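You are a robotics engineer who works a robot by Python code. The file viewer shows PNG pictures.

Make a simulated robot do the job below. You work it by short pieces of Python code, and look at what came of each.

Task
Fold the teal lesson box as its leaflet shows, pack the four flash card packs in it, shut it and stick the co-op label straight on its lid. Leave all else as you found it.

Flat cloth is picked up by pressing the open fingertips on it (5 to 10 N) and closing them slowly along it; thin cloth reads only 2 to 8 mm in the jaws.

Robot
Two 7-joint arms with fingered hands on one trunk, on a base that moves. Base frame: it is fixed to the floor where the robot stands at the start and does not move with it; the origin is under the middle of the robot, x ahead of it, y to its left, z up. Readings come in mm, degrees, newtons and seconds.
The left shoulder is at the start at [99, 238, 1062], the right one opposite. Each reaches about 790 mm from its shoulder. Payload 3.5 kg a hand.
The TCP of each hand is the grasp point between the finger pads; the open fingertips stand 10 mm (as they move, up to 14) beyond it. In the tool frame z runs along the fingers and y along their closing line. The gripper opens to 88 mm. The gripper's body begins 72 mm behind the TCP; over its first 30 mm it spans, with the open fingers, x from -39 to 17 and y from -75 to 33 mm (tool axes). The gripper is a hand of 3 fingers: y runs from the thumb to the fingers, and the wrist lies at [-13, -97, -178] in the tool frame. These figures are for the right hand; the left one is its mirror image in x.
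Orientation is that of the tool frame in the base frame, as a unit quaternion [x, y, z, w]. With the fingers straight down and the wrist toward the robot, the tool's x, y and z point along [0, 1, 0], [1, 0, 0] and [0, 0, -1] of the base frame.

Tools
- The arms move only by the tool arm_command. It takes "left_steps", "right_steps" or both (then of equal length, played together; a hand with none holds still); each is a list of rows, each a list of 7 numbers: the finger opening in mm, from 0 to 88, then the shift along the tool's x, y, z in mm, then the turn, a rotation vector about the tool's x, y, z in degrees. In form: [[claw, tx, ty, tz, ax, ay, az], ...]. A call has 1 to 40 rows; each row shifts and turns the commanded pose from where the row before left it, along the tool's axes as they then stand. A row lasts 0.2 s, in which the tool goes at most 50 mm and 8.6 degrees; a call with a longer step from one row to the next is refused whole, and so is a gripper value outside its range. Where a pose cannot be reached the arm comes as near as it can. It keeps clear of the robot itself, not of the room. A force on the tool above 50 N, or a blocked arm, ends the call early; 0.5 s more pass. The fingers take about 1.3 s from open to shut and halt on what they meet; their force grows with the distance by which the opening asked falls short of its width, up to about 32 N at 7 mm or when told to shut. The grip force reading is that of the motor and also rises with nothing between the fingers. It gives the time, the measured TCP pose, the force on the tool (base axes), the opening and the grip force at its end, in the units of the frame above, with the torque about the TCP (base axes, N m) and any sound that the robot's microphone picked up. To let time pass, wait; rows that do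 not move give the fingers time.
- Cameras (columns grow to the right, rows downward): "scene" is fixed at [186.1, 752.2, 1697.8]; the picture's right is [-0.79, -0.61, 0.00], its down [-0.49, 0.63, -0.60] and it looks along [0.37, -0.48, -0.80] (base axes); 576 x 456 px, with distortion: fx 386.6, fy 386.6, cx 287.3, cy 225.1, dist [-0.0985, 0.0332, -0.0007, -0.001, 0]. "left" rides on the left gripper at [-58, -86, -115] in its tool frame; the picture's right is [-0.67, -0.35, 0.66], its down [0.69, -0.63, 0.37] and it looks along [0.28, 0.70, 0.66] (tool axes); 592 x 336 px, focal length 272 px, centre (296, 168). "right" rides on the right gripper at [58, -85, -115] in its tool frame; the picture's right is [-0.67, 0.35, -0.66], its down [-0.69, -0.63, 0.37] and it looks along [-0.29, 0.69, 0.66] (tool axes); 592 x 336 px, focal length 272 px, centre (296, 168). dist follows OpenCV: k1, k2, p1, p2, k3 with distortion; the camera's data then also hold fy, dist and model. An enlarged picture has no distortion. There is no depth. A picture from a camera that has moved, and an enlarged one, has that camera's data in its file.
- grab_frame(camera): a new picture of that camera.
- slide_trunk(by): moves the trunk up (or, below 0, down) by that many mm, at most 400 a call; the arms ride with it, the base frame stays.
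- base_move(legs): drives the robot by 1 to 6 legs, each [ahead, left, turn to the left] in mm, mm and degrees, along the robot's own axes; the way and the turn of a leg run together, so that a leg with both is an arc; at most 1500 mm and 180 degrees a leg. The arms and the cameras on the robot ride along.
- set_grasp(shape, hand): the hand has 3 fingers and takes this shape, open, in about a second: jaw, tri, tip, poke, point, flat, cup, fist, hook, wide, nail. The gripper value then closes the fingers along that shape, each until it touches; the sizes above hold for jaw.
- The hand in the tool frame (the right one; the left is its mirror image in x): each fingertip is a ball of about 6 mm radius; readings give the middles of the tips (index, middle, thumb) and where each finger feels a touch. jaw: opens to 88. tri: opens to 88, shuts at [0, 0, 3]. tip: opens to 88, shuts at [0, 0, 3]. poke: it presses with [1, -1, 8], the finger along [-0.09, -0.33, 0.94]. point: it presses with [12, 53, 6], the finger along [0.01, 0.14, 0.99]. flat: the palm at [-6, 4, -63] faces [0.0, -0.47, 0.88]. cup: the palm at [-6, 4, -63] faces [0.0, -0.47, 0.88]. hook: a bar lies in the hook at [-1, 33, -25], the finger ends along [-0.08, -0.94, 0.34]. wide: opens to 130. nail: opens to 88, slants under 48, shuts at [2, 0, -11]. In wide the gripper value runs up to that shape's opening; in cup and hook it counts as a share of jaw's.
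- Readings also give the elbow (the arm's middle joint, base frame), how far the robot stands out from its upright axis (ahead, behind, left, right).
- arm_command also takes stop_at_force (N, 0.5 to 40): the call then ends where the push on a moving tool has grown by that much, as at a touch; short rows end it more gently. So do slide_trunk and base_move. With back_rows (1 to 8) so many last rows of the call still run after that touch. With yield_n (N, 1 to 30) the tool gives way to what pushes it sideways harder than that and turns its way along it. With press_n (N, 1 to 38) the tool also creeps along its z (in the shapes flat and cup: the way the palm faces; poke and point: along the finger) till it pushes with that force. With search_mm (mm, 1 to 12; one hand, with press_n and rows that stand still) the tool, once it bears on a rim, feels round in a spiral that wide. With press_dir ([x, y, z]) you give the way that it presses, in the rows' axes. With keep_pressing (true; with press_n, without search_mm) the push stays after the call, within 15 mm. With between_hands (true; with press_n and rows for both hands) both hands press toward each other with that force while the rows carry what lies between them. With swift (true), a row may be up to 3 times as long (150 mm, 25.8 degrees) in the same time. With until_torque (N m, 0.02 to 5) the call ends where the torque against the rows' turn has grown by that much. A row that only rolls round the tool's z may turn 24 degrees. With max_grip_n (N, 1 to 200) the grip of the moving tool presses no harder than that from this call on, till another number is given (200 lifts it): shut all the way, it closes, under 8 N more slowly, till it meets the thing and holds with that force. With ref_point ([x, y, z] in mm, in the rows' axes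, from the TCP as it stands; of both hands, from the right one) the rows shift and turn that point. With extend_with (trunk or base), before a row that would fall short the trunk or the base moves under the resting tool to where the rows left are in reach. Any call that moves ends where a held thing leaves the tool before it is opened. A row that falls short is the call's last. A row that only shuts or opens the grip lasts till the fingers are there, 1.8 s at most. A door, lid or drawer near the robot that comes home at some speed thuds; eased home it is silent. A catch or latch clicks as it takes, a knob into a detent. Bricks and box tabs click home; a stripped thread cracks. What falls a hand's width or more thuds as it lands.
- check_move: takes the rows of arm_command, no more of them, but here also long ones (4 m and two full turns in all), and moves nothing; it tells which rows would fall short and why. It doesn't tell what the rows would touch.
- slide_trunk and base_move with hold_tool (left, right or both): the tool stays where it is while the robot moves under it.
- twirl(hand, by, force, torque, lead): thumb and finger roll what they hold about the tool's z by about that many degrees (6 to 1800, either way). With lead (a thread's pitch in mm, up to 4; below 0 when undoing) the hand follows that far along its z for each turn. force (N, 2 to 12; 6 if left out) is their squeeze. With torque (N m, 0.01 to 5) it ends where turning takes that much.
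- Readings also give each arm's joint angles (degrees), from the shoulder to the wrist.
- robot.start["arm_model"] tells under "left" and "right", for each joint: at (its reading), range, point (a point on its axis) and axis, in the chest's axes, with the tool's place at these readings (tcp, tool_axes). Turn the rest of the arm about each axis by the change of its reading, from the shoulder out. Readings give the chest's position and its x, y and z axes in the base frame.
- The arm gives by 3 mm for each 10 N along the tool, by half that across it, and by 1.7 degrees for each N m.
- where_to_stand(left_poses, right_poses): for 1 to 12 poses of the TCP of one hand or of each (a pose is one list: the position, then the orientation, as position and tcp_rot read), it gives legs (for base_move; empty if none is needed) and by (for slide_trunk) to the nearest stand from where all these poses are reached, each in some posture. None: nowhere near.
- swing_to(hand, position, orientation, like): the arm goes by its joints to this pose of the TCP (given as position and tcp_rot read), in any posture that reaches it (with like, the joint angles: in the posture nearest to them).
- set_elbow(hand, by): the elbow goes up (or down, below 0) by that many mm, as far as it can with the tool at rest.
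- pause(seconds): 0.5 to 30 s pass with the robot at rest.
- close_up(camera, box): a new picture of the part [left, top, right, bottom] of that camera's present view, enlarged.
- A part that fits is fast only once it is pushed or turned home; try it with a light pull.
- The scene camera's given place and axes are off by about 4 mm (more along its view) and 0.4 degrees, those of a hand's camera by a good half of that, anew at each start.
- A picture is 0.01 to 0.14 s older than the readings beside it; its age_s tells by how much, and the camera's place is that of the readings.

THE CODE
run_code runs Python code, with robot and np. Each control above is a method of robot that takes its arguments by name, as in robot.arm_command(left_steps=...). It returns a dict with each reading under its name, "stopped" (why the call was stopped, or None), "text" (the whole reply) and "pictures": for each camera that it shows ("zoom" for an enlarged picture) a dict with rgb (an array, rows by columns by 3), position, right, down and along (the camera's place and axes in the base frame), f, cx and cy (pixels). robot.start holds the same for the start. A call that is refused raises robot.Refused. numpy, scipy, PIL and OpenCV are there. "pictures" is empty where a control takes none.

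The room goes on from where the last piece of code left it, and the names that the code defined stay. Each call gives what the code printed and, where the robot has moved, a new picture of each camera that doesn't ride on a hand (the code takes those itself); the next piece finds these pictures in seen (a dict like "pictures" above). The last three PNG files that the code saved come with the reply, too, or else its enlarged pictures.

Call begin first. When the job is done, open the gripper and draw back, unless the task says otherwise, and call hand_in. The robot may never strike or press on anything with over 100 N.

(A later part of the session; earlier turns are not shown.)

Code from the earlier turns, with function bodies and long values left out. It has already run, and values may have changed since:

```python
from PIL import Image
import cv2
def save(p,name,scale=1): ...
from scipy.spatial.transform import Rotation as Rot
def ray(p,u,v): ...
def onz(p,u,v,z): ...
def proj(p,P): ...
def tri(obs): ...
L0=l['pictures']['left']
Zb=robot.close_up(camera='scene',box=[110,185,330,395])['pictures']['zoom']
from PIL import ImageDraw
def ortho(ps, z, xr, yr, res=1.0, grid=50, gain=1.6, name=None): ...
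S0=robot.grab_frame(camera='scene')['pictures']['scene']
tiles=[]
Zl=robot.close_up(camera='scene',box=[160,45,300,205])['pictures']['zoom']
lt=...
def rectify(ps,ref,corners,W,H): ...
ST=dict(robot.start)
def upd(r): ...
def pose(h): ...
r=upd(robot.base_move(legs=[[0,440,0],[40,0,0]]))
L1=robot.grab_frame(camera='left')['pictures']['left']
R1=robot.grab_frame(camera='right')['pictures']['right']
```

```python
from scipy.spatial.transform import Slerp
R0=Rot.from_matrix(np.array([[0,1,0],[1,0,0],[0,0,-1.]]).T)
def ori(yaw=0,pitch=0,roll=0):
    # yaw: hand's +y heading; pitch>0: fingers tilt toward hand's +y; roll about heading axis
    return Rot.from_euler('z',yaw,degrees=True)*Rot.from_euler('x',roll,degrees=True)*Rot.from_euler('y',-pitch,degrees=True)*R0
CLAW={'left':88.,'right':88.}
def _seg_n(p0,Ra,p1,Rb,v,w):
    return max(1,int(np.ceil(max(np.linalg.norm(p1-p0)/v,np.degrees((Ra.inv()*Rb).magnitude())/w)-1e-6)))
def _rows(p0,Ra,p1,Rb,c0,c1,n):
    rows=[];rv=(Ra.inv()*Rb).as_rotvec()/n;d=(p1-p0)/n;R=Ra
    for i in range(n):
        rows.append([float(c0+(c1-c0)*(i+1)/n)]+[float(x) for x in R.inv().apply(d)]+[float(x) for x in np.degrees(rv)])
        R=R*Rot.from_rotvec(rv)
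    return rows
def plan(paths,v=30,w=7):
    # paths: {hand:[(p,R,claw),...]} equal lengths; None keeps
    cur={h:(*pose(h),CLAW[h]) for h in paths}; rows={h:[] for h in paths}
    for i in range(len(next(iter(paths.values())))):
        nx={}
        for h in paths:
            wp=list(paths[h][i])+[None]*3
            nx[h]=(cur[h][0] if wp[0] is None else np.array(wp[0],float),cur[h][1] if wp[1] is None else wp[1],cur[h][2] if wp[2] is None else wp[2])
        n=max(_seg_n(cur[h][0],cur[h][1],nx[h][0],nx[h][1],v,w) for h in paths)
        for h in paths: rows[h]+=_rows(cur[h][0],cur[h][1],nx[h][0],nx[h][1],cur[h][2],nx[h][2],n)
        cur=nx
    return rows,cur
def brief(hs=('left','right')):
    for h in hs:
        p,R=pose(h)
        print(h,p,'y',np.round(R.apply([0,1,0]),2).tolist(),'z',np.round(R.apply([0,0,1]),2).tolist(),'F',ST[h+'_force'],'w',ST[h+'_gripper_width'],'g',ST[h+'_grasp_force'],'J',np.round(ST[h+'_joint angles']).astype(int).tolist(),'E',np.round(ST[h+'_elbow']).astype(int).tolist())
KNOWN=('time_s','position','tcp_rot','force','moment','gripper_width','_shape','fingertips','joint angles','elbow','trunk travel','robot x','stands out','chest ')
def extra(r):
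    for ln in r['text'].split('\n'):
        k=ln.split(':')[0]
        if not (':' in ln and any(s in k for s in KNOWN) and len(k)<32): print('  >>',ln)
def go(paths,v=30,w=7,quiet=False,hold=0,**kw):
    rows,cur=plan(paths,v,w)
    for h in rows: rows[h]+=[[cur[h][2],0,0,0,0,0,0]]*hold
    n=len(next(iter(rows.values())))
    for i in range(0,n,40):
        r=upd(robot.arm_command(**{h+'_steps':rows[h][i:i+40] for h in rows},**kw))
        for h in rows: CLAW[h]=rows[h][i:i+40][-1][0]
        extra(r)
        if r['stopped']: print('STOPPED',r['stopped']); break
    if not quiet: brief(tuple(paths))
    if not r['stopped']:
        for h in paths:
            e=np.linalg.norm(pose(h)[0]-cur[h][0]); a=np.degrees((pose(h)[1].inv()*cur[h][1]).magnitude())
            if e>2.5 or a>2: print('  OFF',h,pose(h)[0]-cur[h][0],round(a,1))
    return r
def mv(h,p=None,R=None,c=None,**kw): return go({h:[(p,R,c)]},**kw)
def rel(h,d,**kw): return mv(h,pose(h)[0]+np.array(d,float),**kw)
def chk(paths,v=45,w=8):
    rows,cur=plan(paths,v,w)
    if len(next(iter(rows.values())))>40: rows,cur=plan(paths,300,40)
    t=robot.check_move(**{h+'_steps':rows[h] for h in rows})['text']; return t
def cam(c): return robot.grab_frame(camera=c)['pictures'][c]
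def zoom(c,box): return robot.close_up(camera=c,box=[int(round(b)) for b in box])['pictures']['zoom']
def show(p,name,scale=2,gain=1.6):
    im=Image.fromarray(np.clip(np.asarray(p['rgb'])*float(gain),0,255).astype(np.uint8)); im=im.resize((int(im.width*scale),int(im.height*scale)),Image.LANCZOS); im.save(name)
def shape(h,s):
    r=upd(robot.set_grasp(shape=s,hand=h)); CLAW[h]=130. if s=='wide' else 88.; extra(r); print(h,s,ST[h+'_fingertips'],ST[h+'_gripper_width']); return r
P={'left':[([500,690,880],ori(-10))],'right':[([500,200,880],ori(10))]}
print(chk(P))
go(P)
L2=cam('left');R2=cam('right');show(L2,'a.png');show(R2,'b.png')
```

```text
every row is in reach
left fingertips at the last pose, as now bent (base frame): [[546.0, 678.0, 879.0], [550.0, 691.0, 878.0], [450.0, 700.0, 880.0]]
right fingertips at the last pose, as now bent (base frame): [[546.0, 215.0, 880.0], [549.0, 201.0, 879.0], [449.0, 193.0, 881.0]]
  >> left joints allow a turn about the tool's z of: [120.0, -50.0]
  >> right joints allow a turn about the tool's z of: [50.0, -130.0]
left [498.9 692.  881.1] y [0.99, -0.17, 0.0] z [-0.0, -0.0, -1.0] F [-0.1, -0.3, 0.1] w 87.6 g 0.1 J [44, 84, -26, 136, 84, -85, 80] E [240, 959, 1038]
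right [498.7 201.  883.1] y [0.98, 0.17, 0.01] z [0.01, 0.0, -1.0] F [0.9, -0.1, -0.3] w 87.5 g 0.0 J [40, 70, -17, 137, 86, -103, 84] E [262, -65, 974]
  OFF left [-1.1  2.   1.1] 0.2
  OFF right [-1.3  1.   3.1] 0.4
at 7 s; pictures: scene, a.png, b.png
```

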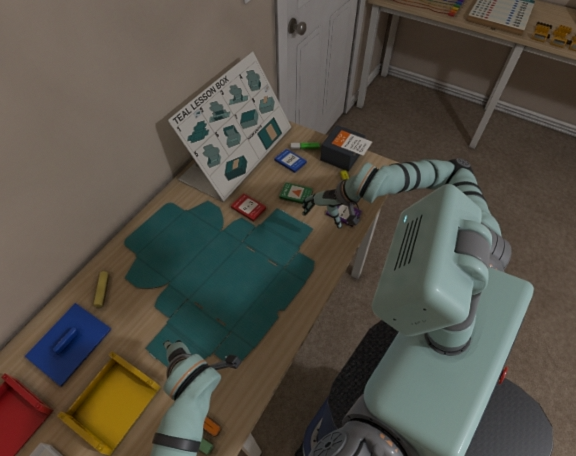

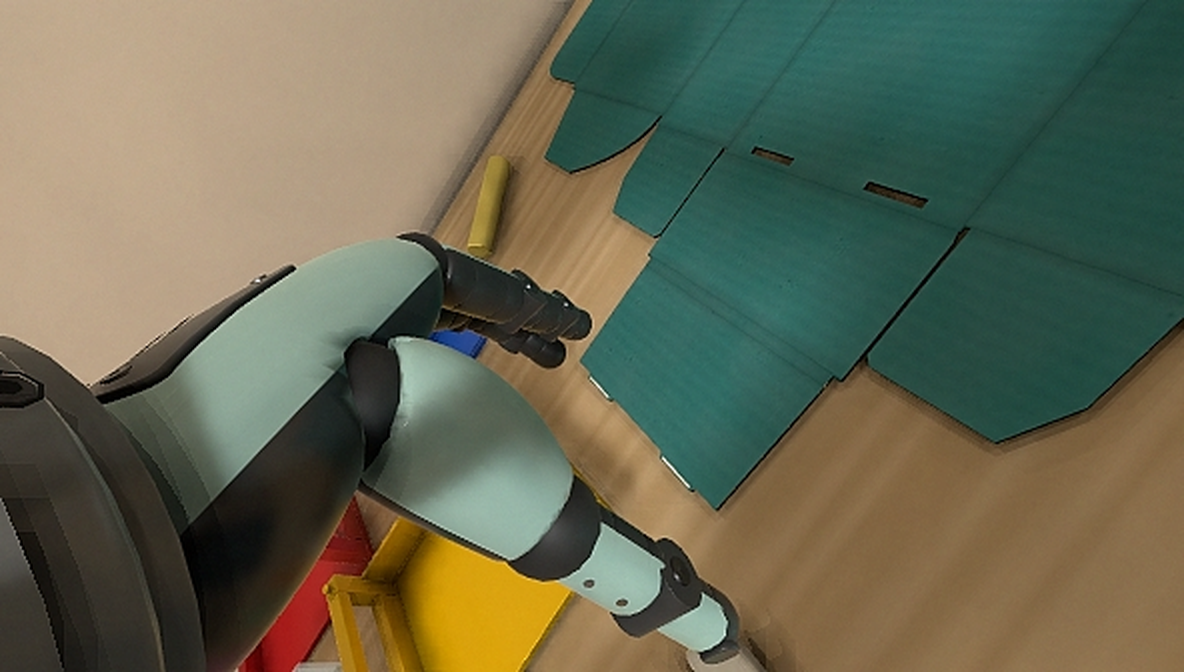

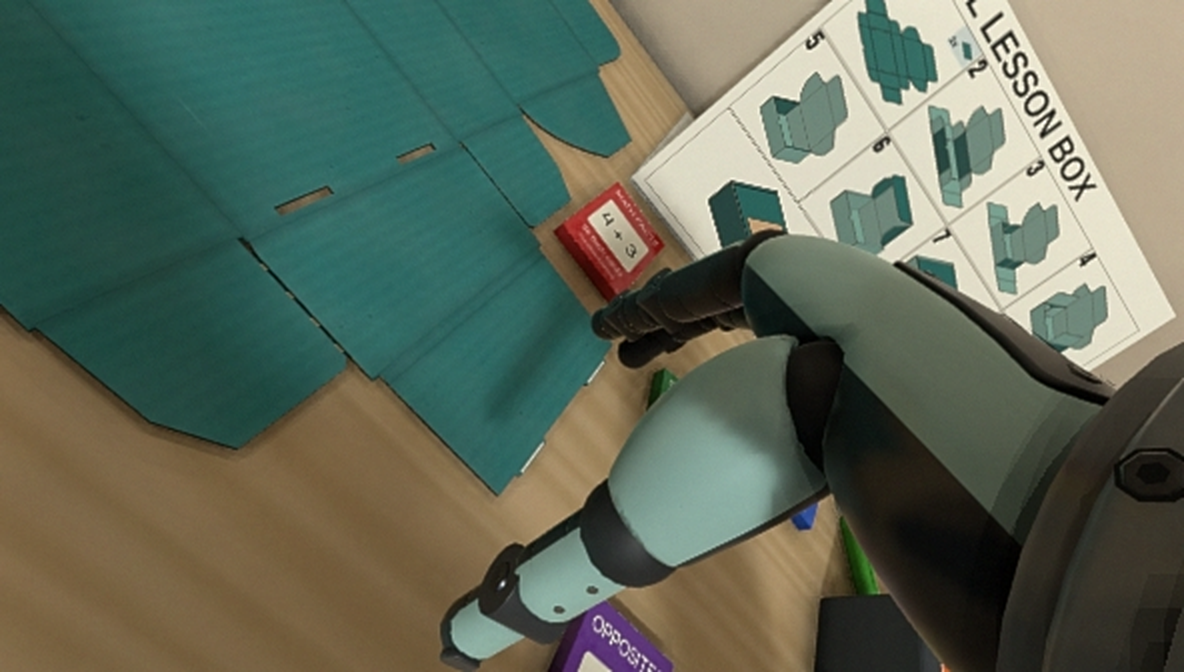

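```python
def T2(*obs): 
    X,e=tri([(p,u/s,v/s) for p,u,v,s in obs]); return X,e
pts={'RinF':[(L0,962,294,2),(R2,497,493,2),(Zb,488,91,1)],
'RinB':[(L0,812,198,2),(R1,211,210,2),(Zb,414,50,1)],
'RearF':[(L0,923,476,2),(R2,237,448,2),(Zb,492,163,1)],
'RslotF':[(L0,735,438,2),(R2,303,200,2),(Zb,403,163,1)],
'RslotB':[(L0,682,368,2),(R2,416,153,2),(Zb,358,135,1)],
'LinF':[(L1,879,479,2),(L2,718,509,2),(Zb,216,419,1)],
'LinB':[(L1,748,340,2),(L2,581,362,2),(Zb,132,350,1)],
'LslotF':[(L1,1081,245,2),(L2,895,195,2),(Zb,294,289,1)],
'LslotB':[(L1,959,186,2),(L2,772,156,2),(Zb,247,255,1)],
'LearF':[(L1,1142,464,2),(L2,997,442,2),(Zb,316,385,1)]}
for k,o in pts.items(): print(k,T2(*o),T2(*o[:2]))
shape('right','poke'); shape('left','poke')
go({'right':[([430,300,830],ori(20),0)],'left':[([480,640,880],ori(-20),0)]})
print(ST['right_fingertips'],ST['left_fingertips'])
show(cam('right'),'a.png')
```

```text
RinF (array([533.8, 172.4, 782.3]), [2.3, 3.7, 6.0]) (array([535.4, 171.4, 773.2]), [0.6, 0.6])
RinB (array([671.2, 170.8, 769.9]), [5.8, 4.8, 5.1]) (array([677.3, 173.4, 757.8]), [3.6, 3.6])
RearF (array([469.6, 257.4, 773.6]), [1.4, 1.4, 0.1]) (array([505.4, 264.3, 647. ]), [0.8, 0.8])
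RslotF (array([560.3, 331.2, 772.4]), [2.5, 3.3, 4.0]) (array([574.4, 340.3, 745.4]), [0.6, 0.6])
RslotB (array([637.8, 334.2, 770.9]), [2.9, 3.0, 4.2]) (array([649.1, 339.9, 755.2]), [1.4, 1.4])
LinF (array([514.8, 711.7, 783.6]), [3.5, 3.7, 4.0]) (array([523.3, 717.9, 759.5]), [0.7, 0.7])
LinB (array([652. , 719.1, 769.9]), [2.6, 3.6, 5.6]) (array([657.7, 723.2, 761.3]), [0.6, 0.6])
LslotF (array([571.4, 542. , 735.9]), [2.7, 3.1, 3.1]) (array([559.8, 551.8, 757.4]), [0.8, 0.8])
LslotB (array([645.9, 549.6, 749.2]), [1.8, 3.4, 4.6]) (array([638.8, 555.3, 758.5]), [0.7, 0.7])
LearF (array([459.1, 621.2, 772. ]), [3.4, 3.7, 6.8]) (array([461.7, 622.6, 757.2]), [0.6, 0.6])
right poke [[2.1, 2.5, 2.5], [-6.7, -3.3, -34.7], [9.3, 1.3, -32.5]] 0.0
left poke [[-1.6, 4.0, 3.5], [8.3, -3.4, -35.2], [-10.0, 1.2, -31.9]] 0.0
  >> right hand out of reach, approached as far as the arm can: row 4 (row 4: joint 4 at its end (1 is at the shoulder); short by 24.0 mm and 2.0 degrees)
  >> left joints allow a turn about the tool's z of: [120.0, -50.0]
  >> right joints allow a turn about the tool's z of: [0.0, -160.0]
right [457.7 262.8 849.7] y [0.96, 0.28, -0.0] z [-0.0, -0.0, -1.0] F [-0.4, -0.2, 0.3] w 0.0 g 0.1 J [32, 35, -11, 144, 88, -141, 87] E [258, 51, 828]
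left [483.7 649.5 880.1] y [0.95, -0.31, 0.01] z [0.01, 0.0, -1.0] F [-0.4, 0.6, -0.6] w 0.0 g 0.0 J [48, 78, -29, 140, 84, -89, 79] E [265, 947, 1022]
  OFF right [ 27.7 -37.2  19.7] 3.7
  OFF left [3.7 9.5 0.1] 1.9
[[1.5, 0.7, 2.7], [-7.9, -3.2, -38.8], [5.9, -2.6, -33.6]] [[-1.8, 1.1, 2.1], [8.0, -3.0, -40.1], [-4.9, -2.5, -35.0]]
at 12 s; pictures: scene, a.png
```

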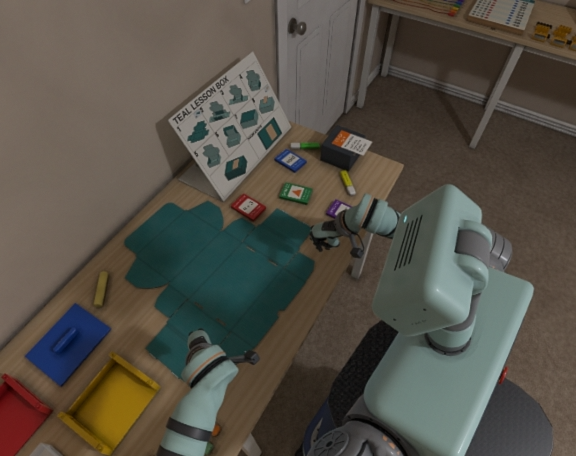

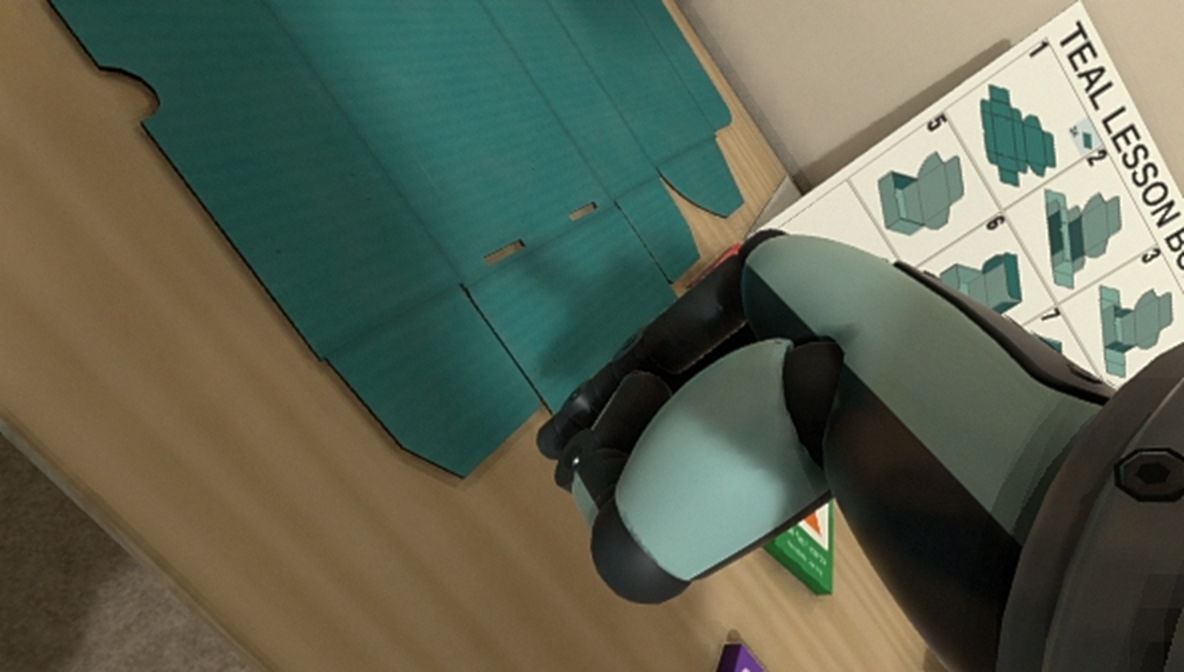

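```python
r=upd(robot.slide_trunk(by=100)); print(r['text'])
r=upd(robot.set_elbow(hand='right',by=150)); extra(r); brief()
```

```text
time_s: 13.7
left_position: [485.1, 649.8, 977.7]
left_tcp_rot: [0.81, 0.586, -0.001, 0.001]
left_force: [0.5, -0.2, 0.3]
left_moment: [0.0, 0.0, 0.03]
left_gripper_width: 0.0
left_grasp_force: 0.1
left_shape: poke
left_fingertips: [[-1.8, 1.1, 2.1], [8.0, -3.0, -40.1], [-4.9, -2.5, -35.0]]
left_joint angles: [52.8, 76.0, -44.9, 130.8, 80.0, -79.9, 74.1]
left_elbow: [247.1, 935.2, 1145.1]
right_position: [458.0, 263.7, 948.3]
right_tcp_rot: [0.599, 0.801, 0.0, -0.001]
right_force: [-1.2, 0.2, -0.4]
right_moment: [0.03, -0.02, -0.03]
right_gripper_width: 0.0
right_grasp_force: 0.1
right_shape: poke
right_fingertips: [[1.5, 0.7, 2.7], [-7.9, -3.2, -38.8], [5.9, -2.6, -33.6]]
right_joint angles: [42.5, 61.7, -38.3, 136.2, 74.0, -98.8, 85.7]
right_elbow: [254.5, -36.3, 1068.9]
trunk travel left (down, up): [-250.0, 205.0]
robot x, y, heading: [39.6, 436.1, 0.2]
stands out: [486.0, 261.0, 565.0, 544.0]
chest position: [45.4, 436.3, 1174.8]
chest axes: [[0.9935, 0.0043, -0.1141], [-0.0043, 1.0, -0.0002], [0.1141, 0.0007, 0.9935]]
left [484.3 650.1 980.3] y [0.95, -0.31, 0.0] z [0.0, -0.0, -1.0] F [0.3, 0.9, 0.6] w 0.0 g 0.0 J [54, 77, -44, 132, 81, -80, 75] E [247, 940, 1149]
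right [455.9 263.3 949.5] y [0.96, 0.28, -0.0] z [-0.0, 0.0, -1.0] F [-0.2, -0.1, -0.8] w 0.0 g 0.0 J [84, 78, -86, 138, 65, -71, 99] E [289, -39, 1218]
at 15 s; pictures: scene
```

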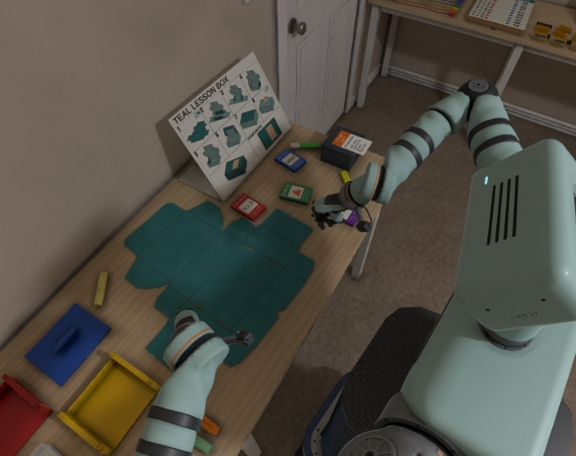

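```python
def tip(h,i=0):
    p,R=pose(h); return p+R.apply(ST[h+'_fingertips'][i])
def probe(h,dz=40,f=2.0,v=2.5):
    r=rel(h,[0,0,-dz],v=v,stop_at_force=f,quiet=True)
    r2=upd(robot.pause(seconds=0.6))
    print('probe tip',tip(h),'F',ST[h+'_mean force'],ST[h+'_fingertips'][0]); extra(r2)
    return tip(h)
mv('right',[430,300,810],ori(20))
probe('right',60)
show(zoom('right',[200,140,360,260]),'a.png')
rel('right',[0,0,25])
```

```text
>> right joints allow a turn about the tool's z of: [50.0, -260.0]
right [430.  299.6 810. ] y [0.94, 0.34, -0.01] z [-0.01, -0.0, -1.0] F [-1.4, 0.1, 0.2] w 0.0 g 0.0 J [64, 60, -93, 128, 37, -72, 107] E [310, -8, 1109]
  >> right joints allow a turn about the tool's z of: [100.0, -320.0]
  >> stopped in row 18 (right hand): the force on the tool changed by as much as was asked; the commanded pose now lies on the row's line, as far along as the tool got
STOPPED stopped in row 18 (right hand): the force on the tool changed by as much as was asked; the commanded pose now lies on the row's line, as far along as the tool got
probe tip [429.3 301.8 766.7] F [0.07, -0.03, 0.55] [2.4, 0.3, 2.9]
  >> right joints allow a turn about the tool's z of: [90.0, -320.0]
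right [428.4 300.2 793.6] y [0.94, 0.34, -0.0] z [-0.0, -0.0, -1.0] F [0.3, -0.3, 1.3] w 0.0 g 0.0 J [61, 58, -92, 126, 34, -71, 106] E [310, -4, 1093]
at 22 s; pictures: scene, a.png
```

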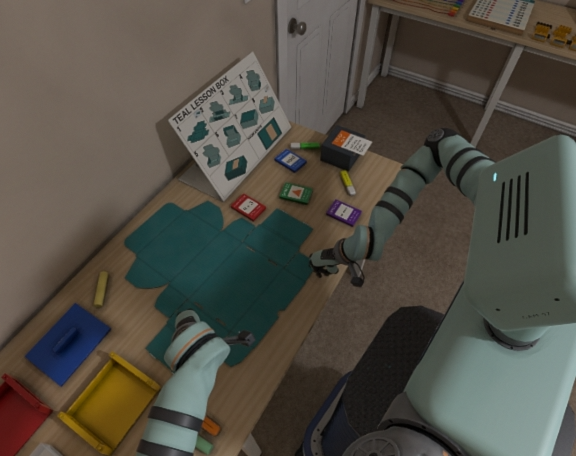

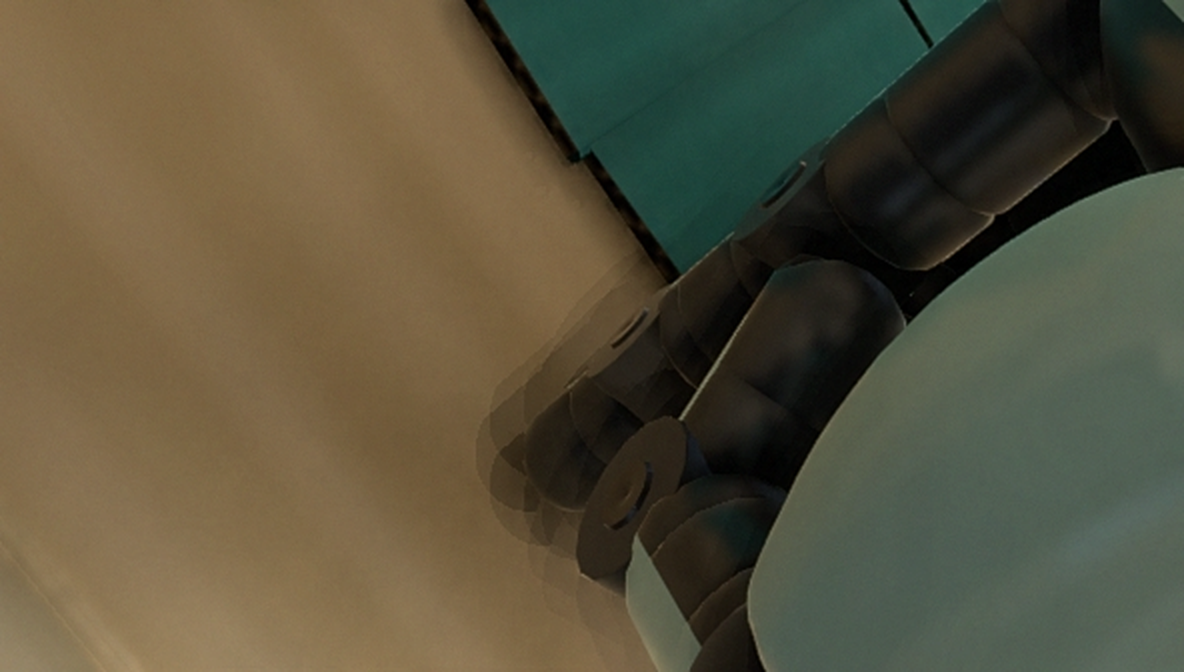

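```python
def tipto(h,P,R=None,i=0,c=None,**kw):
    R=pose(h)[1] if R is None else R
    return mv(h,np.array(P,float)-R.apply(ST[h+'_fingertips'][i]),R,c,**kw)
_extra=extra
def extra(r):
    for ln in r['text'].split('\n'):
        k=ln.split(':')[0]
        if 'joints allow a turn' in ln or 'the commanded pose now lies' in ln: continue
        if not (':' in ln and any(s in k for s in KNOWN) and len(k)<32): print('  >>',ln)
for xy in [(462,370),(600,390)]:
    tipto('right',[*xy,785],quiet=True); probe('right',25,v=1.5); rel('right',[0,0,20],quiet=True)
for k,o in pts.items(): print(k,[onz(p,u/s,v/s,762)[:2] for p,u,v,s in o])
```

```text
STOPPED stopped in row 14 (right hand): the force on the tool changed by as much as was asked; the commanded pose now lies on the row's line, as far along as the tool got
probe tip [460.4 369.5 769.3] F [0.14, -0.1, 0.2] [2.8, -1.5, 2.2]
STOPPED stopped in row 13 (right hand): the force on the tool changed by as much as was asked; the commanded pose now lies on the row's line, as far along as the tool got
probe tip [600.4 390.  769.1] F [0.37, 0.31, 0.81] [2.8, -1.5, 2.2]
  >> right_touch: [[3.5, 1.8, 8.5], -, -]
RinF [array([541. , 169.5]), array([541.5, 167.5]), array([547.6, 155.6])]
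RinB [array([678. , 175.2]), array([671.2, 169.9]), array([679.5, 160.7])]
RearF [array([473.1, 259.4]), array([472.6, 256.7]), array([473.3, 251.1])]
RslotF [array([565.1, 336.3]), array([563.6, 333.4]), array([568.6, 324.4])]
RslotB [array([643.3, 339.2]), array([642.9, 336. ]), array([646.4, 327.2])]
LinF [array([523. , 717.2]), array([521.5, 717.7]), array([525. , 707.3])]
LinB [array([657.6, 722.6]), array([656.6, 723.5]), array([658.9, 713.7])]
LslotF [array([557.9, 552.6]), array([556.8, 554.6]), array([561.3, 544.6])]
LslotB [array([636.6, 555.9]), array([635.2, 557.4]), array([638.9, 547.8])]
LearF [array([461.3, 622.9]), array([460.3, 623.7]), array([462.4, 612.8])]
at 34 s; pictures: scene
```

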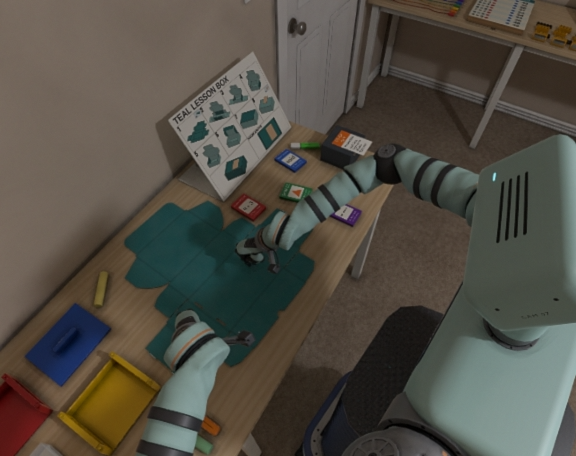

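```python
from scipy.optimize import least_squares
ZT=760.3; ZB=762.5
obs=[]
for k,o in pts.items():
    hs=[onz(p,u/s,v/s,ZB) for p,u,v,s in o[:2]]
    obs.append((np.mean(hs,0),o[2][1],o[2][2]))
def corr(p,x):
    q=dict(p); Rr=Rot.from_rotvec(np.radians(x[:3]))
    for k in ('right','down','along'): q[k]=Rr.apply(np.array(p[k],float))
    q['position']=np.array(p['position'],float)+x[3:]; return q
def res(x):
    q=corr(Zb,x); e=[(onz(q,u,v,ZB)-P)[:2]/1.5 for P,u,v in obs]
    return np.concatenate(e+[x[:3]/0.4,x[3:]/4])
s=least_squares(res,np.zeros(6)); XS=s.x; print(np.round(XS,2).tolist()); print(res(XS)[:-6]*1.5)
def cam(c):
    p=robot.grab_frame(camera=c)['pictures'][c]; return corr(p,XS) if c=='scene' else p
def zoom(c,box):
    p=robot.close_up(camera=c,box=[int(round(b)) for b in box])['pictures']['zoom']; return corr(p,XS) if c=='scene' else p
ortho([corr(p,XS) for p in [S0]+tiles],ZB,(430,990),(150,750),0.5,name='a.png')
```

```text
[0.41, 0.16, -0.01, -0.04, 2.5, 2.0]
[ 2.3 -1.6  0.3 -0.2 -3.   3.7  0.7 -0.1 -0.4 -0.   0.4 -0.9 -0.4 -0.2  1.1  0.1  0.1  0.3 -1.1 -1.4]
at 34 s; pictures: a.png
```

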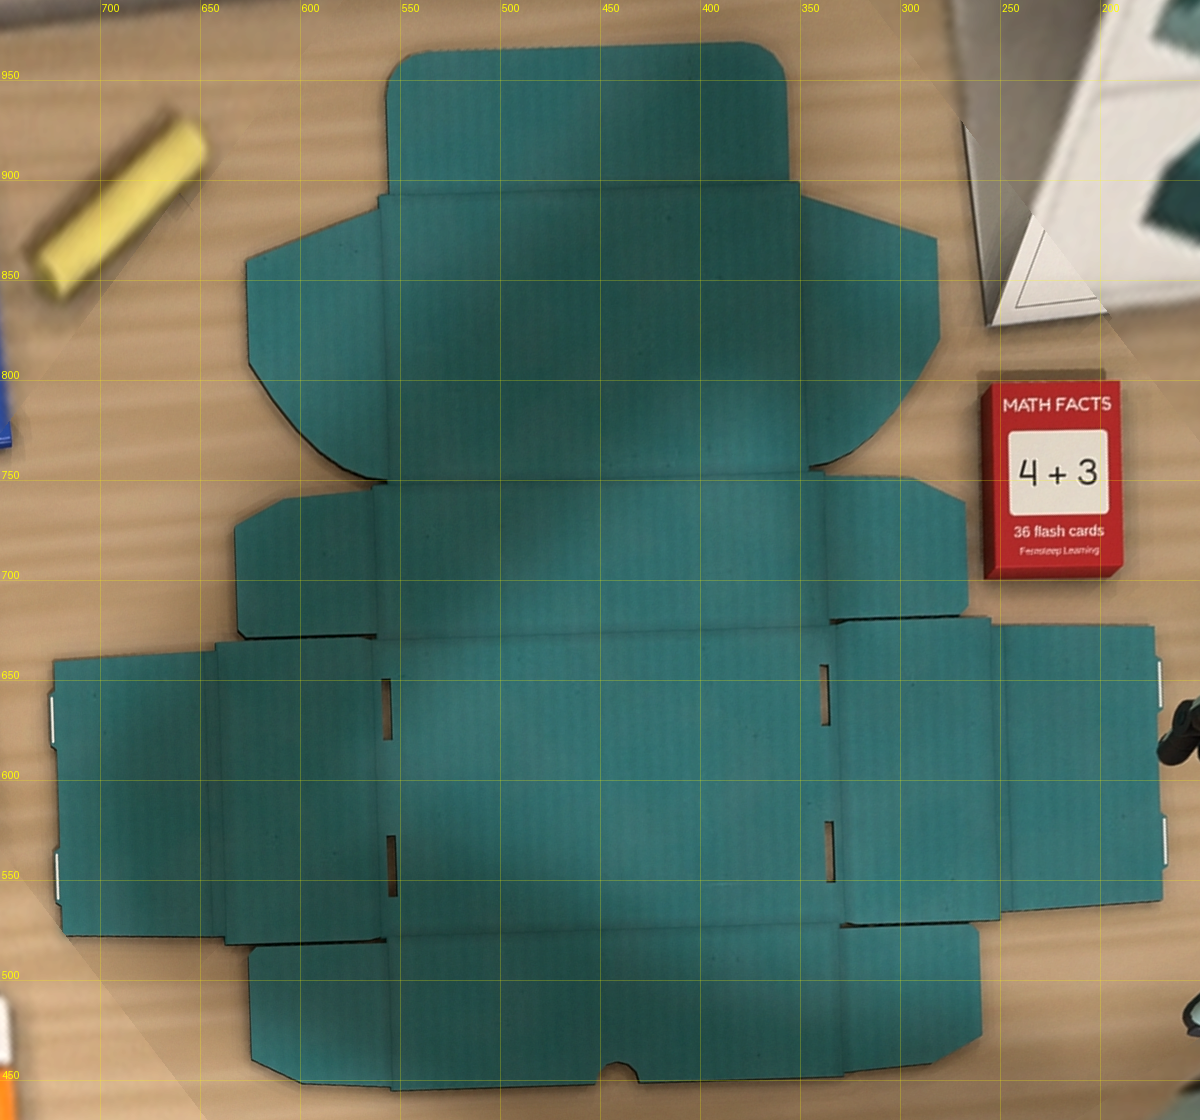

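```python
BOX=dict(c=np.array([599.6,446.,ZT]),yaw=1.8)
def B(u,v,w): return BOX['c']+Rot.from_euler('z',BOX['yaw'],degrees=True).apply([u,v,w])
def toB(P): return Rot.from_euler('z',-BOX['yaw'],degrees=True).apply(np.array(P,float)-BOX['c'])
def bori(yaw=0,pitch=0,roll=0): return ori(yaw+BOX['yaw'],pitch,roll)
mv('right',[600,330,870],ori(0))
P={'left':[([620,640,900],ori(-75,25))]}
print(chk(P)); go(P)
shape('right','nail'); mv('right',c=45,hold=3); print(ST['right_fingertips'])
L3=cam('left'); show(L3,'a.png')
```

```text
right [599.  331.1 870.3] y [1.0, 0.0, -0.0] z [-0.0, 0.0, -1.0] F [0.5, 0.6, 0.0] w 0.0 g 0.2 J [78, 46, -84, 97, 63, -75, 105] E [375, 76, 1140]
every row is in reach
left fingertips at the last pose, as now bent (base frame): [[618.0, 638.0, 899.0], [622.0, 661.0, 935.0], [611.0, 654.0, 931.0]]
left [620.4 641.4 900.4] y [0.23, -0.87, 0.43] z [0.11, -0.41, -0.91] F [-0.5, 0.6, -0.4] w 0.0 g 0.2 J [49, 46, -32, 64, 138, -76, -54] E [305, 845, 1039]
right nail [[-0.1, 42.7, 4.0], [-7.9, -3.2, -38.8], [0.1, -47.5, 2.2]] 79.6
right [599.3 331.3 870.1] y [1.0, 0.0, -0.0] z [-0.0, 0.0, -1.0] F [-0.5, -0.5, 0.0] w 43.7 g 0.0 J [79, 46, -84, 97, 63, -75, 105] E [375, 72, 1139]
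[[0.5, 28.3, -11.0], [-8.0, -2.9, -40.1], [1.3, -28.7, -11.6]]
at 40 s; pictures: scene, a.png
```

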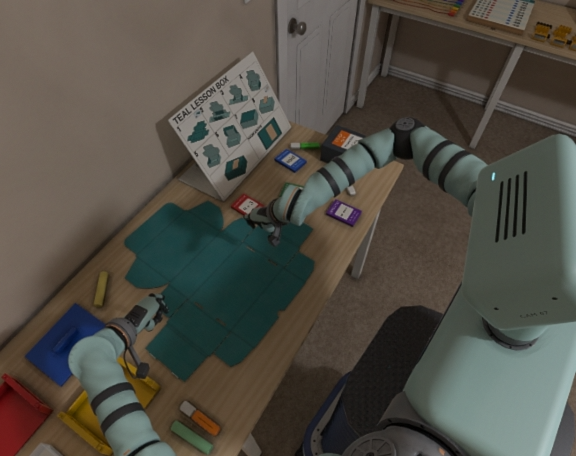

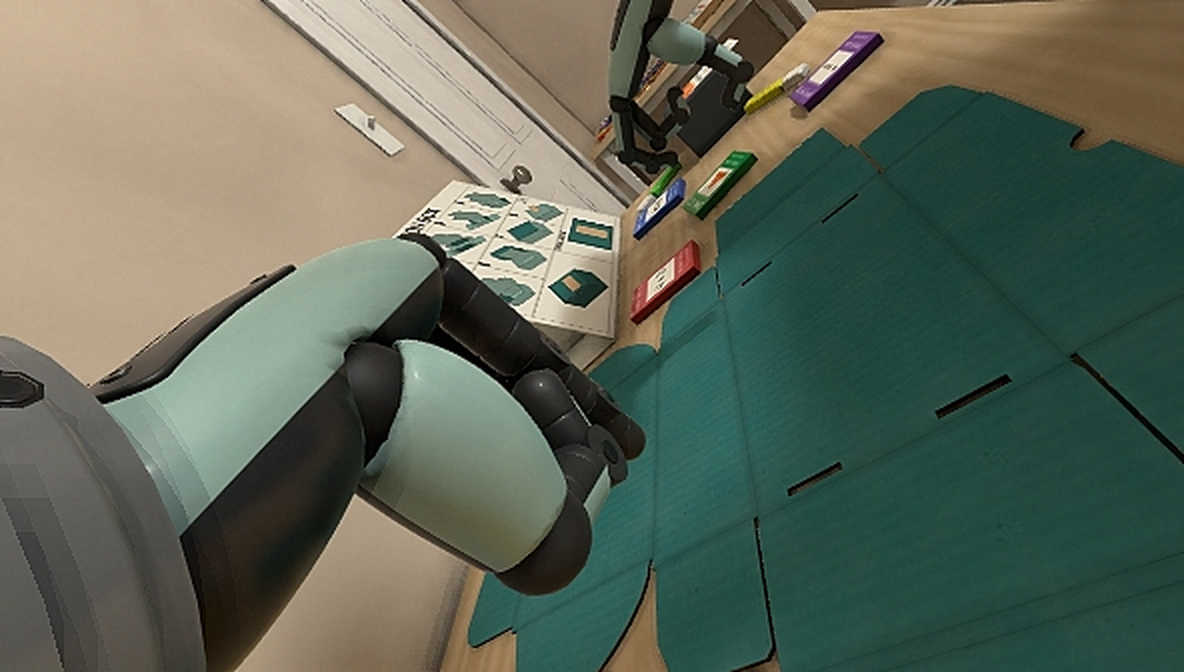

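```python
def virt(ps,P,half,size=700,gain=1.6,up=(0,0,1)):
    if isinstance(ps,dict): ps=[ps]
    o=np.array(ps[0]['position'],float);a=np.array(P,float)-o;D=np.linalg.norm(a);a/=D
    rt=np.cross(a,up);rt/=np.linalg.norm(rt);dn=np.cross(a,rt);f=size/2*D/half
    U,V=np.meshgrid(np.arange(size),np.arange(size))
    Q=o+1000*(a+((U.ravel()[:,None]-size/2)/f)*rt+((V.ravel()[:,None]-size/2)/f)*dn)
    out=np.zeros((size,size,3),np.uint8)
    for p in ps:
        uv=proj(p,Q).astype(np.float32);uv[((Q-o)@np.array(p['along']))<=0]=-999
        mu=uv[:,0].reshape(size,size);mv_=uv[:,1].reshape(size,size);rgb=np.asarray(p['rgb']).astype(np.uint8)
        im=cv2.remap(rgb,mu,mv_,cv2.INTER_CUBIC);ok=(mu>=1)&(mv_>=1)&(mu<rgb.shape[1]-2)&(mv_<rgb.shape[0]-2);out[ok]=im[ok]
    return dict(rgb=np.clip(out*float(gain),0,255).astype(np.uint8),position=o,right=rt,down=dn,along=a,f=f,cx=size/2,cy=size/2)
def look(c,P,half,name=None,size=800,gain=1.6,up=(0,0,1)):
    full=cam(c);H,W=full['rgb'].shape[:2]
    o=np.array(full['position']);D=np.linalg.norm(np.array(P)-o)
    v0=virt(full,P,half,size=8,up=up)
    cs=[o+1000*(v0['along']+sx*half/D*v0['right']+sy*half/D*v0['down']) for sx in(-1,1) for sy in (-1,1)]
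    uv=proj(full,cs);lo=np.clip(uv.min(0),0,[W-8,H-8]);hi=np.clip(uv.max(0),8,[W,H])
    ps=[full]
    try:
        nx=2 if (hi-lo).max()>110 else 1
        for i in range(nx):
            for j in range(nx):
                a=lo+(hi-lo)*np.array([i,j])/nx-3;b=lo+(hi-lo)*np.array([i+1,j+1])/nx+3
                ps.append(zoom(c,[max(a[0],0),max(a[1],0),min(b[0],W),min(b[1],H)]))
    except Exception as e: print('zoom fail',e)
    v=virt(ps,P,half,size,gain,up)
    if name: Image.fromarray(v['rgb']).save(name)
    return v
def mosaic(vs,name,cols=3):
    ims=[Image.fromarray(v['rgb']) if isinstance(v,dict) else v for v in vs];w,h=ims[0].size
    M=Image.new('RGB',(w*min(cols,len(ims)),h*((len(ims)+cols-1)//cols)))
    for i,im in enumerate(ims): M.paste(im,((i%cols)*w,(i//cols)*h))
    M.save(name)
def toolgrid(v,h):
    im=Image.fromarray(v['rgb']);d=ImageDraw.Draw(im,'RGBA');p,R=pose(h)
    for y in range(-120,101,20):
        q=proj(v,[p+R.apply([0,y,-180]),p+R.apply([0,y,20])]);d.line([tuple(q[0]),tuple(q[1])],fill=(255,255,0,140 if y==0 else 50));d.text(tuple(q[1]),str(y),fill=(255,255,0))
    for z in range(-180,21,20):
        q=proj(v,[p+R.apply([0,-120,z]),p+R.apply([0,100,z])]);d.line([tuple(q[0]),tuple(q[1])],fill=(255,255,0,140 if z==0 else 50));d.text(tuple(q[1]),str(z),fill=(255,255,0))
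    return im
go({'left':[([630,620,900],ori(-100,45))],'right':[([600,330,860],ori(0))]})
vs=[];TIPS={}
for s,c in [('nail',45),('nail',0),('poke',0),('point',0),('jaw',88),('jaw',0)]:
    if ST['right_shape']!=s: shape('right',s)
    mv('right',c=c,hold=4,quiet=True);TIPS[s,c]=ST['right_fingertips'];print(s,c,TIPS[s,c])
    vs.append(toolgrid(look('left',pose('right')[0]+[-10,0,60],110,size=520),'right'))
mosaic(vs,'a.png'); show(cam('left'),'b.png')
```

```text
>> left hand out of reach, approached as far as the arm can: row 4 (row 4: the arm is stretched; short by 4.0 mm and 6.0 degrees)
left [627.9 628.1 898.3] y [0.01, -0.8, 0.61] z [-0.01, -0.61, -0.79] F [0.1, -0.6, 0.3] w 0.0 g 0.0 J [69, 28, -23, 9, 156, -119, -68] E [376, 741, 1086]
right [599.8 329.  862.4] y [1.0, 0.0, -0.0] z [-0.0, 0.0, -1.0] F [0.4, 0.9, -0.2] w 43.7 g 0.2 J [78, 45, -84, 96, 62, -74, 104] E [373, 75, 1132]
  OFF left [-2.1  8.1 -1.7] 12.4
  OFF right [-0.2 -1.   2.4] 0.3
nail 45 [[0.5, 28.3, -11.0], [-8.0, -2.9, -40.1], [1.3, -28.7, -11.6]]
nail 0 [[4.8, 1.6, -11.2], [-6.8, -3.1, -46.0], [1.5, -5.2, -11.7]]
right poke [[1.3, 3.9, 4.7], [-7.8, -2.9, -34.6], [9.2, 1.1, -30.5]] 0.0
poke 0 [[2.8, 1.1, 2.5], [-7.9, -2.9, -40.4], [5.4, -1.8, -34.3]]
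right point [[10.9, 55.8, -0.6], [-7.8, -7.1, -43.3], [14.2, 28.3, -23.4]] 0.0
point 0 [[11.1, 52.3, -0.2], [-8.4, -6.7, -47.6], [15.1, 26.3, -22.8]]
right jaw [[4.8, 49.3, 1.6], [-10.6, 45.6, 4.1], [2.3, -46.4, 2.8]] 80.8
jaw 88 [[4.8, 49.3, 1.6], [-10.8, 50.1, 3.3], [-0.1, -49.7, 2.0]]
jaw 0 [[4.6, -2.7, 1.7], [-9.2, 0.2, 3.3], [-2.1, 0.6, 0.2]]
at 60 s; pictures: scene, a.png, b.png
```

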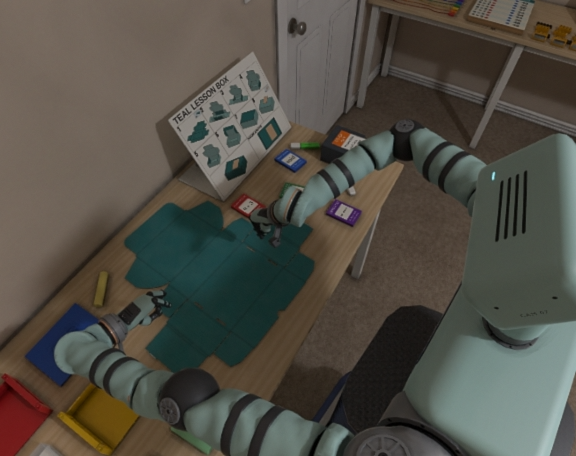

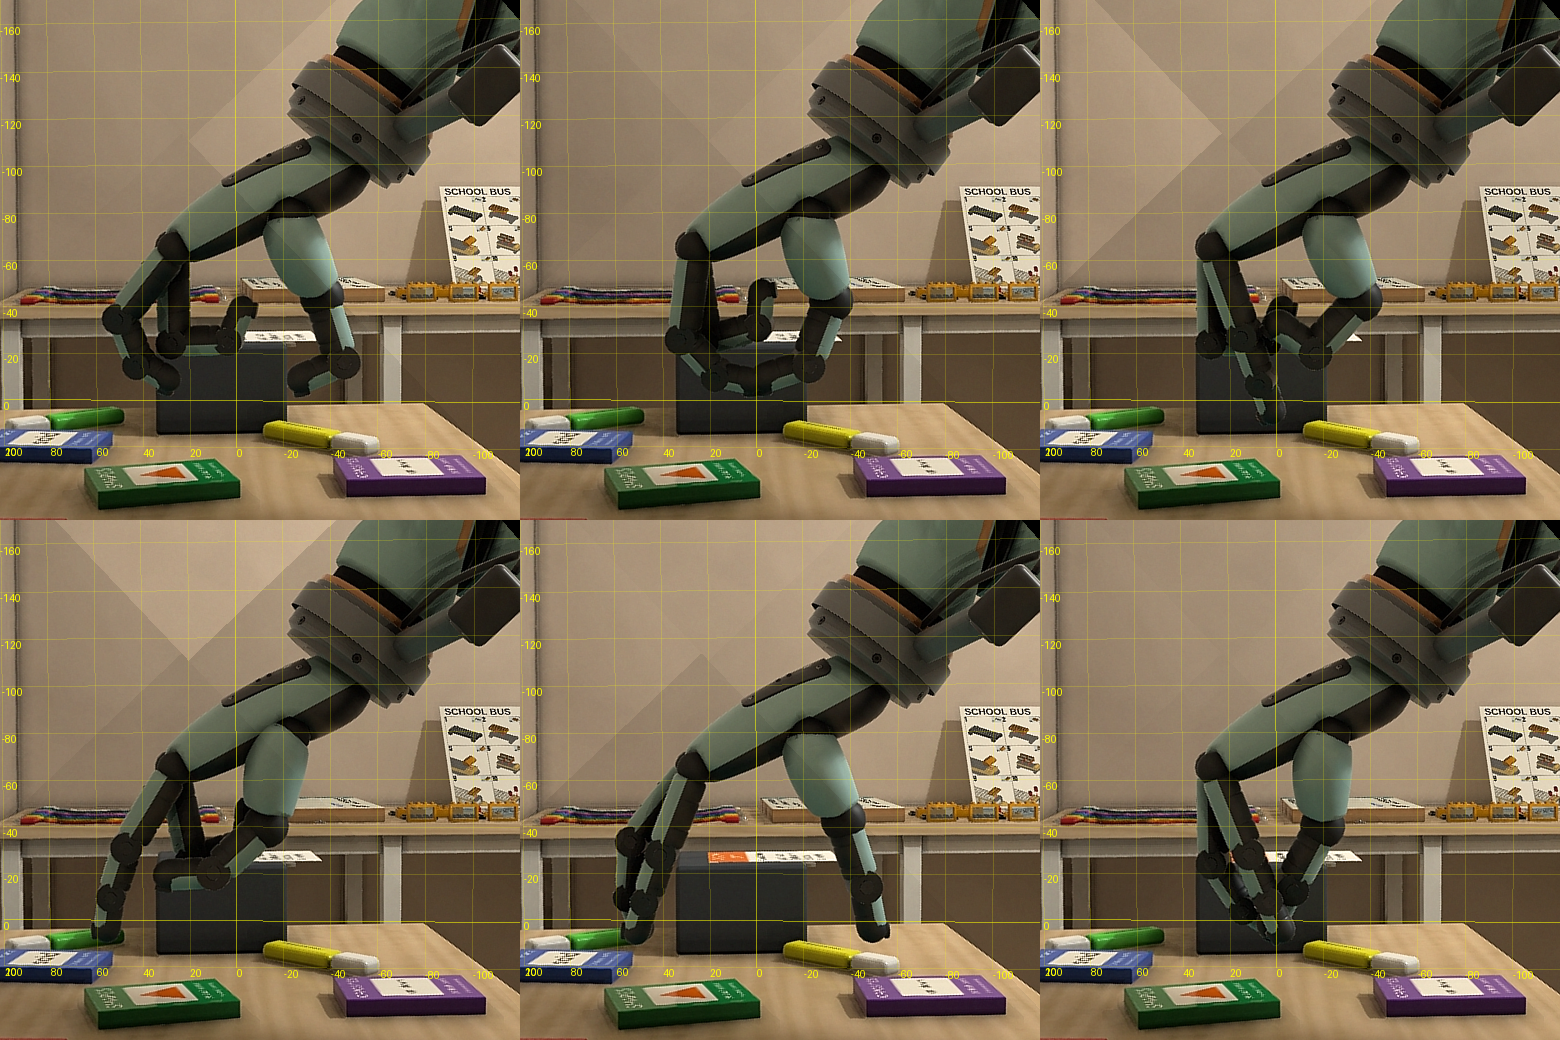

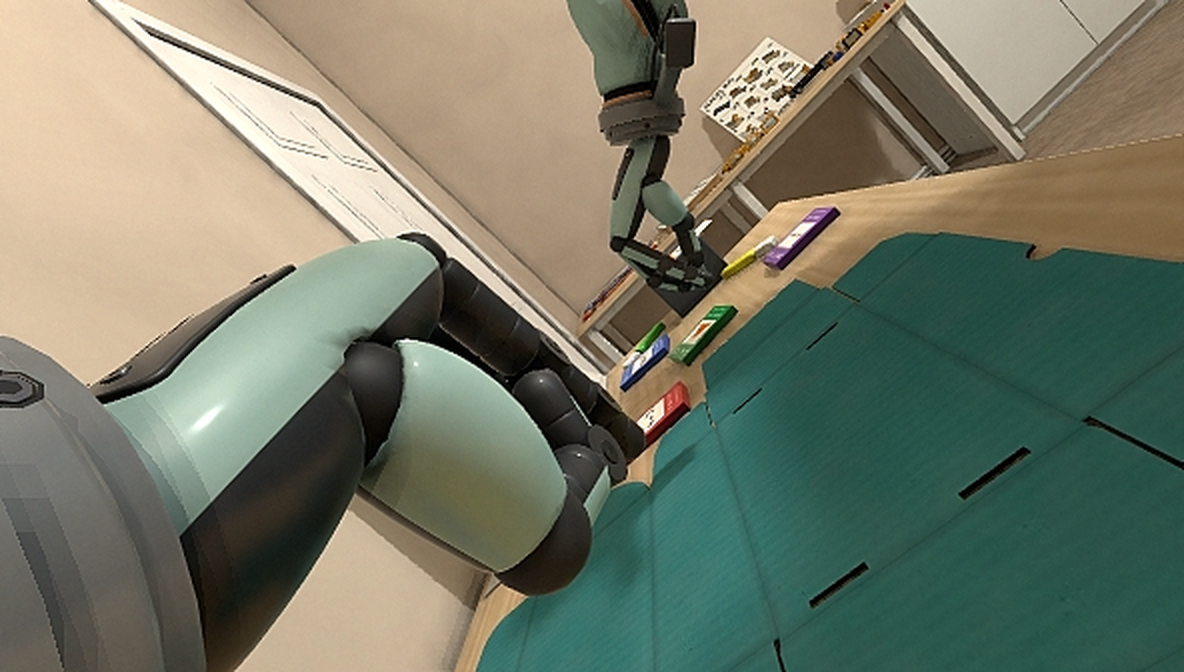

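```python
shape('right','nail'); mv('right',c=45,hold=3,quiet=True)
go({'left':[(B(0,70,100),bori(-50))],'right':[(B(-135,-50,60),bori(0,5))]})
tipto('left',B(0,70,20))
def press(h,f,n=6,keep=True,**kw):
    r=upd(robot.arm_command(**{h+'_steps':[[CLAW[h],0,0,0,0,0,0]]*n},press_n=f,keep_pressing=keep,**kw)); extra(r); brief((h,)); return r
probe('left',20)
press('left',8)
print(toB(tip('left')))
tipto('right',B(-165,-50,22),i=2)
probe('right',25,v=1.5); print(toB(tip('right',2)),toB(tip('right',0)))
look('left',tip('right',2),50,'a.png'); look('right',tip('right',2),50,'b.png')
```

```text
right nail [[3.9, 31.4, 6.2], [-7.2, -3.5, -27.6], [0.1, -15.4, 4.2]] 79.0
left [593.8 514.3 863.9] y [0.67, -0.75, 0.0] z [0.0, -0.0, -1.0] F [-1.2, -0.1, 0.0] w 0.0 g 0.2 J [56, 38, -49, 87, 77, -67, 21] E [334, 800, 1038]
right [467.2 391.9 819. ] y [1.0, 0.03, 0.1] z [0.1, -0.0, -1.0] F [-0.3, -0.3, -0.1] w 45.3 g 0.0 J [68, 36, -89, 116, 50, -102, 135] E [366, 100, 1069]
  OFF left [-3.6 -1.7  3.6] 0.3
left [600.1 518.  781.8] y [0.67, -0.75, 0.0] z [0.0, -0.0, -1.0] F [-0.1, -0.2, 0.2] w 0.0 g 0.0 J [51, 32, -51, 76, 72, -56, 9] E [319, 780, 1001]
  >> left_touch: [[-3.8, 2.1, 9.2], -, -]
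STOPPED stopped in row 5 (left hand): the force on the tool changed by as much as was asked; the commanded pose now lies on the row's line, as far along as the tool got
probe tip [597.7 516.7 768.9] F [-0.08, -0.13, 0.51] [-1.8, 1.1, 2.1]
  >> left_still pressing with: 8
  >> left_touch: [[-3.8, 2.6, 8.4], -, -]
left [598.2 518.6 770.8] y [0.67, -0.75, 0.01] z [0.0, -0.01, -1.0] F [3.8, -2.6, 7.3] w 0.0 g 0.1 J [50, 31, -51, 74, 72, -54, 8] E [318, 778, 999]
[ 0.2 70.6  8.4]
  >> left_still pressing with: 8
  >> left_touch: [[-5.2, -2.4, 6.6], -, -]
right [468.  389.9 774.8] y [1.0, 0.03, 0.09] z [0.09, -0.0, -1.0] F [-0.4, -1.4, 0.4] w 45.3 g 0.0 J [65, 34, -92, 109, 42, -96, 134] E [356, 105, 1045]
  OFF right [ 1.5 -1.5  1.6] 0.2
  >> left_still pressing with: 8
  >> left_touch: [[-5.1, -8.0, 4.8], -, -]
  >> right_touch: [-, -, [-1.4, -25.4, -3.4]]
STOPPED stopped in row 13 (right hand): the force on the tool changed by as much as was asked; the commanded pose now lies on the row's line, as far along as the tool got
probe tip [494.8 392.5 772.7] F [0.26, 0.12, 0.89] [0.6, 28.0, -10.8]
  >> left_still pressing with: 8
  >> left_touch: [[-6.0, -8.2, 5.6], -, -]
  >> right_touch: [-, -, [-2.1, -25.1, -3.7]]
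[-163.5  -50.2    8.1] [-106.4  -50.1   12.4]
at 76 s; pictures: scene, a.png, b.png
```

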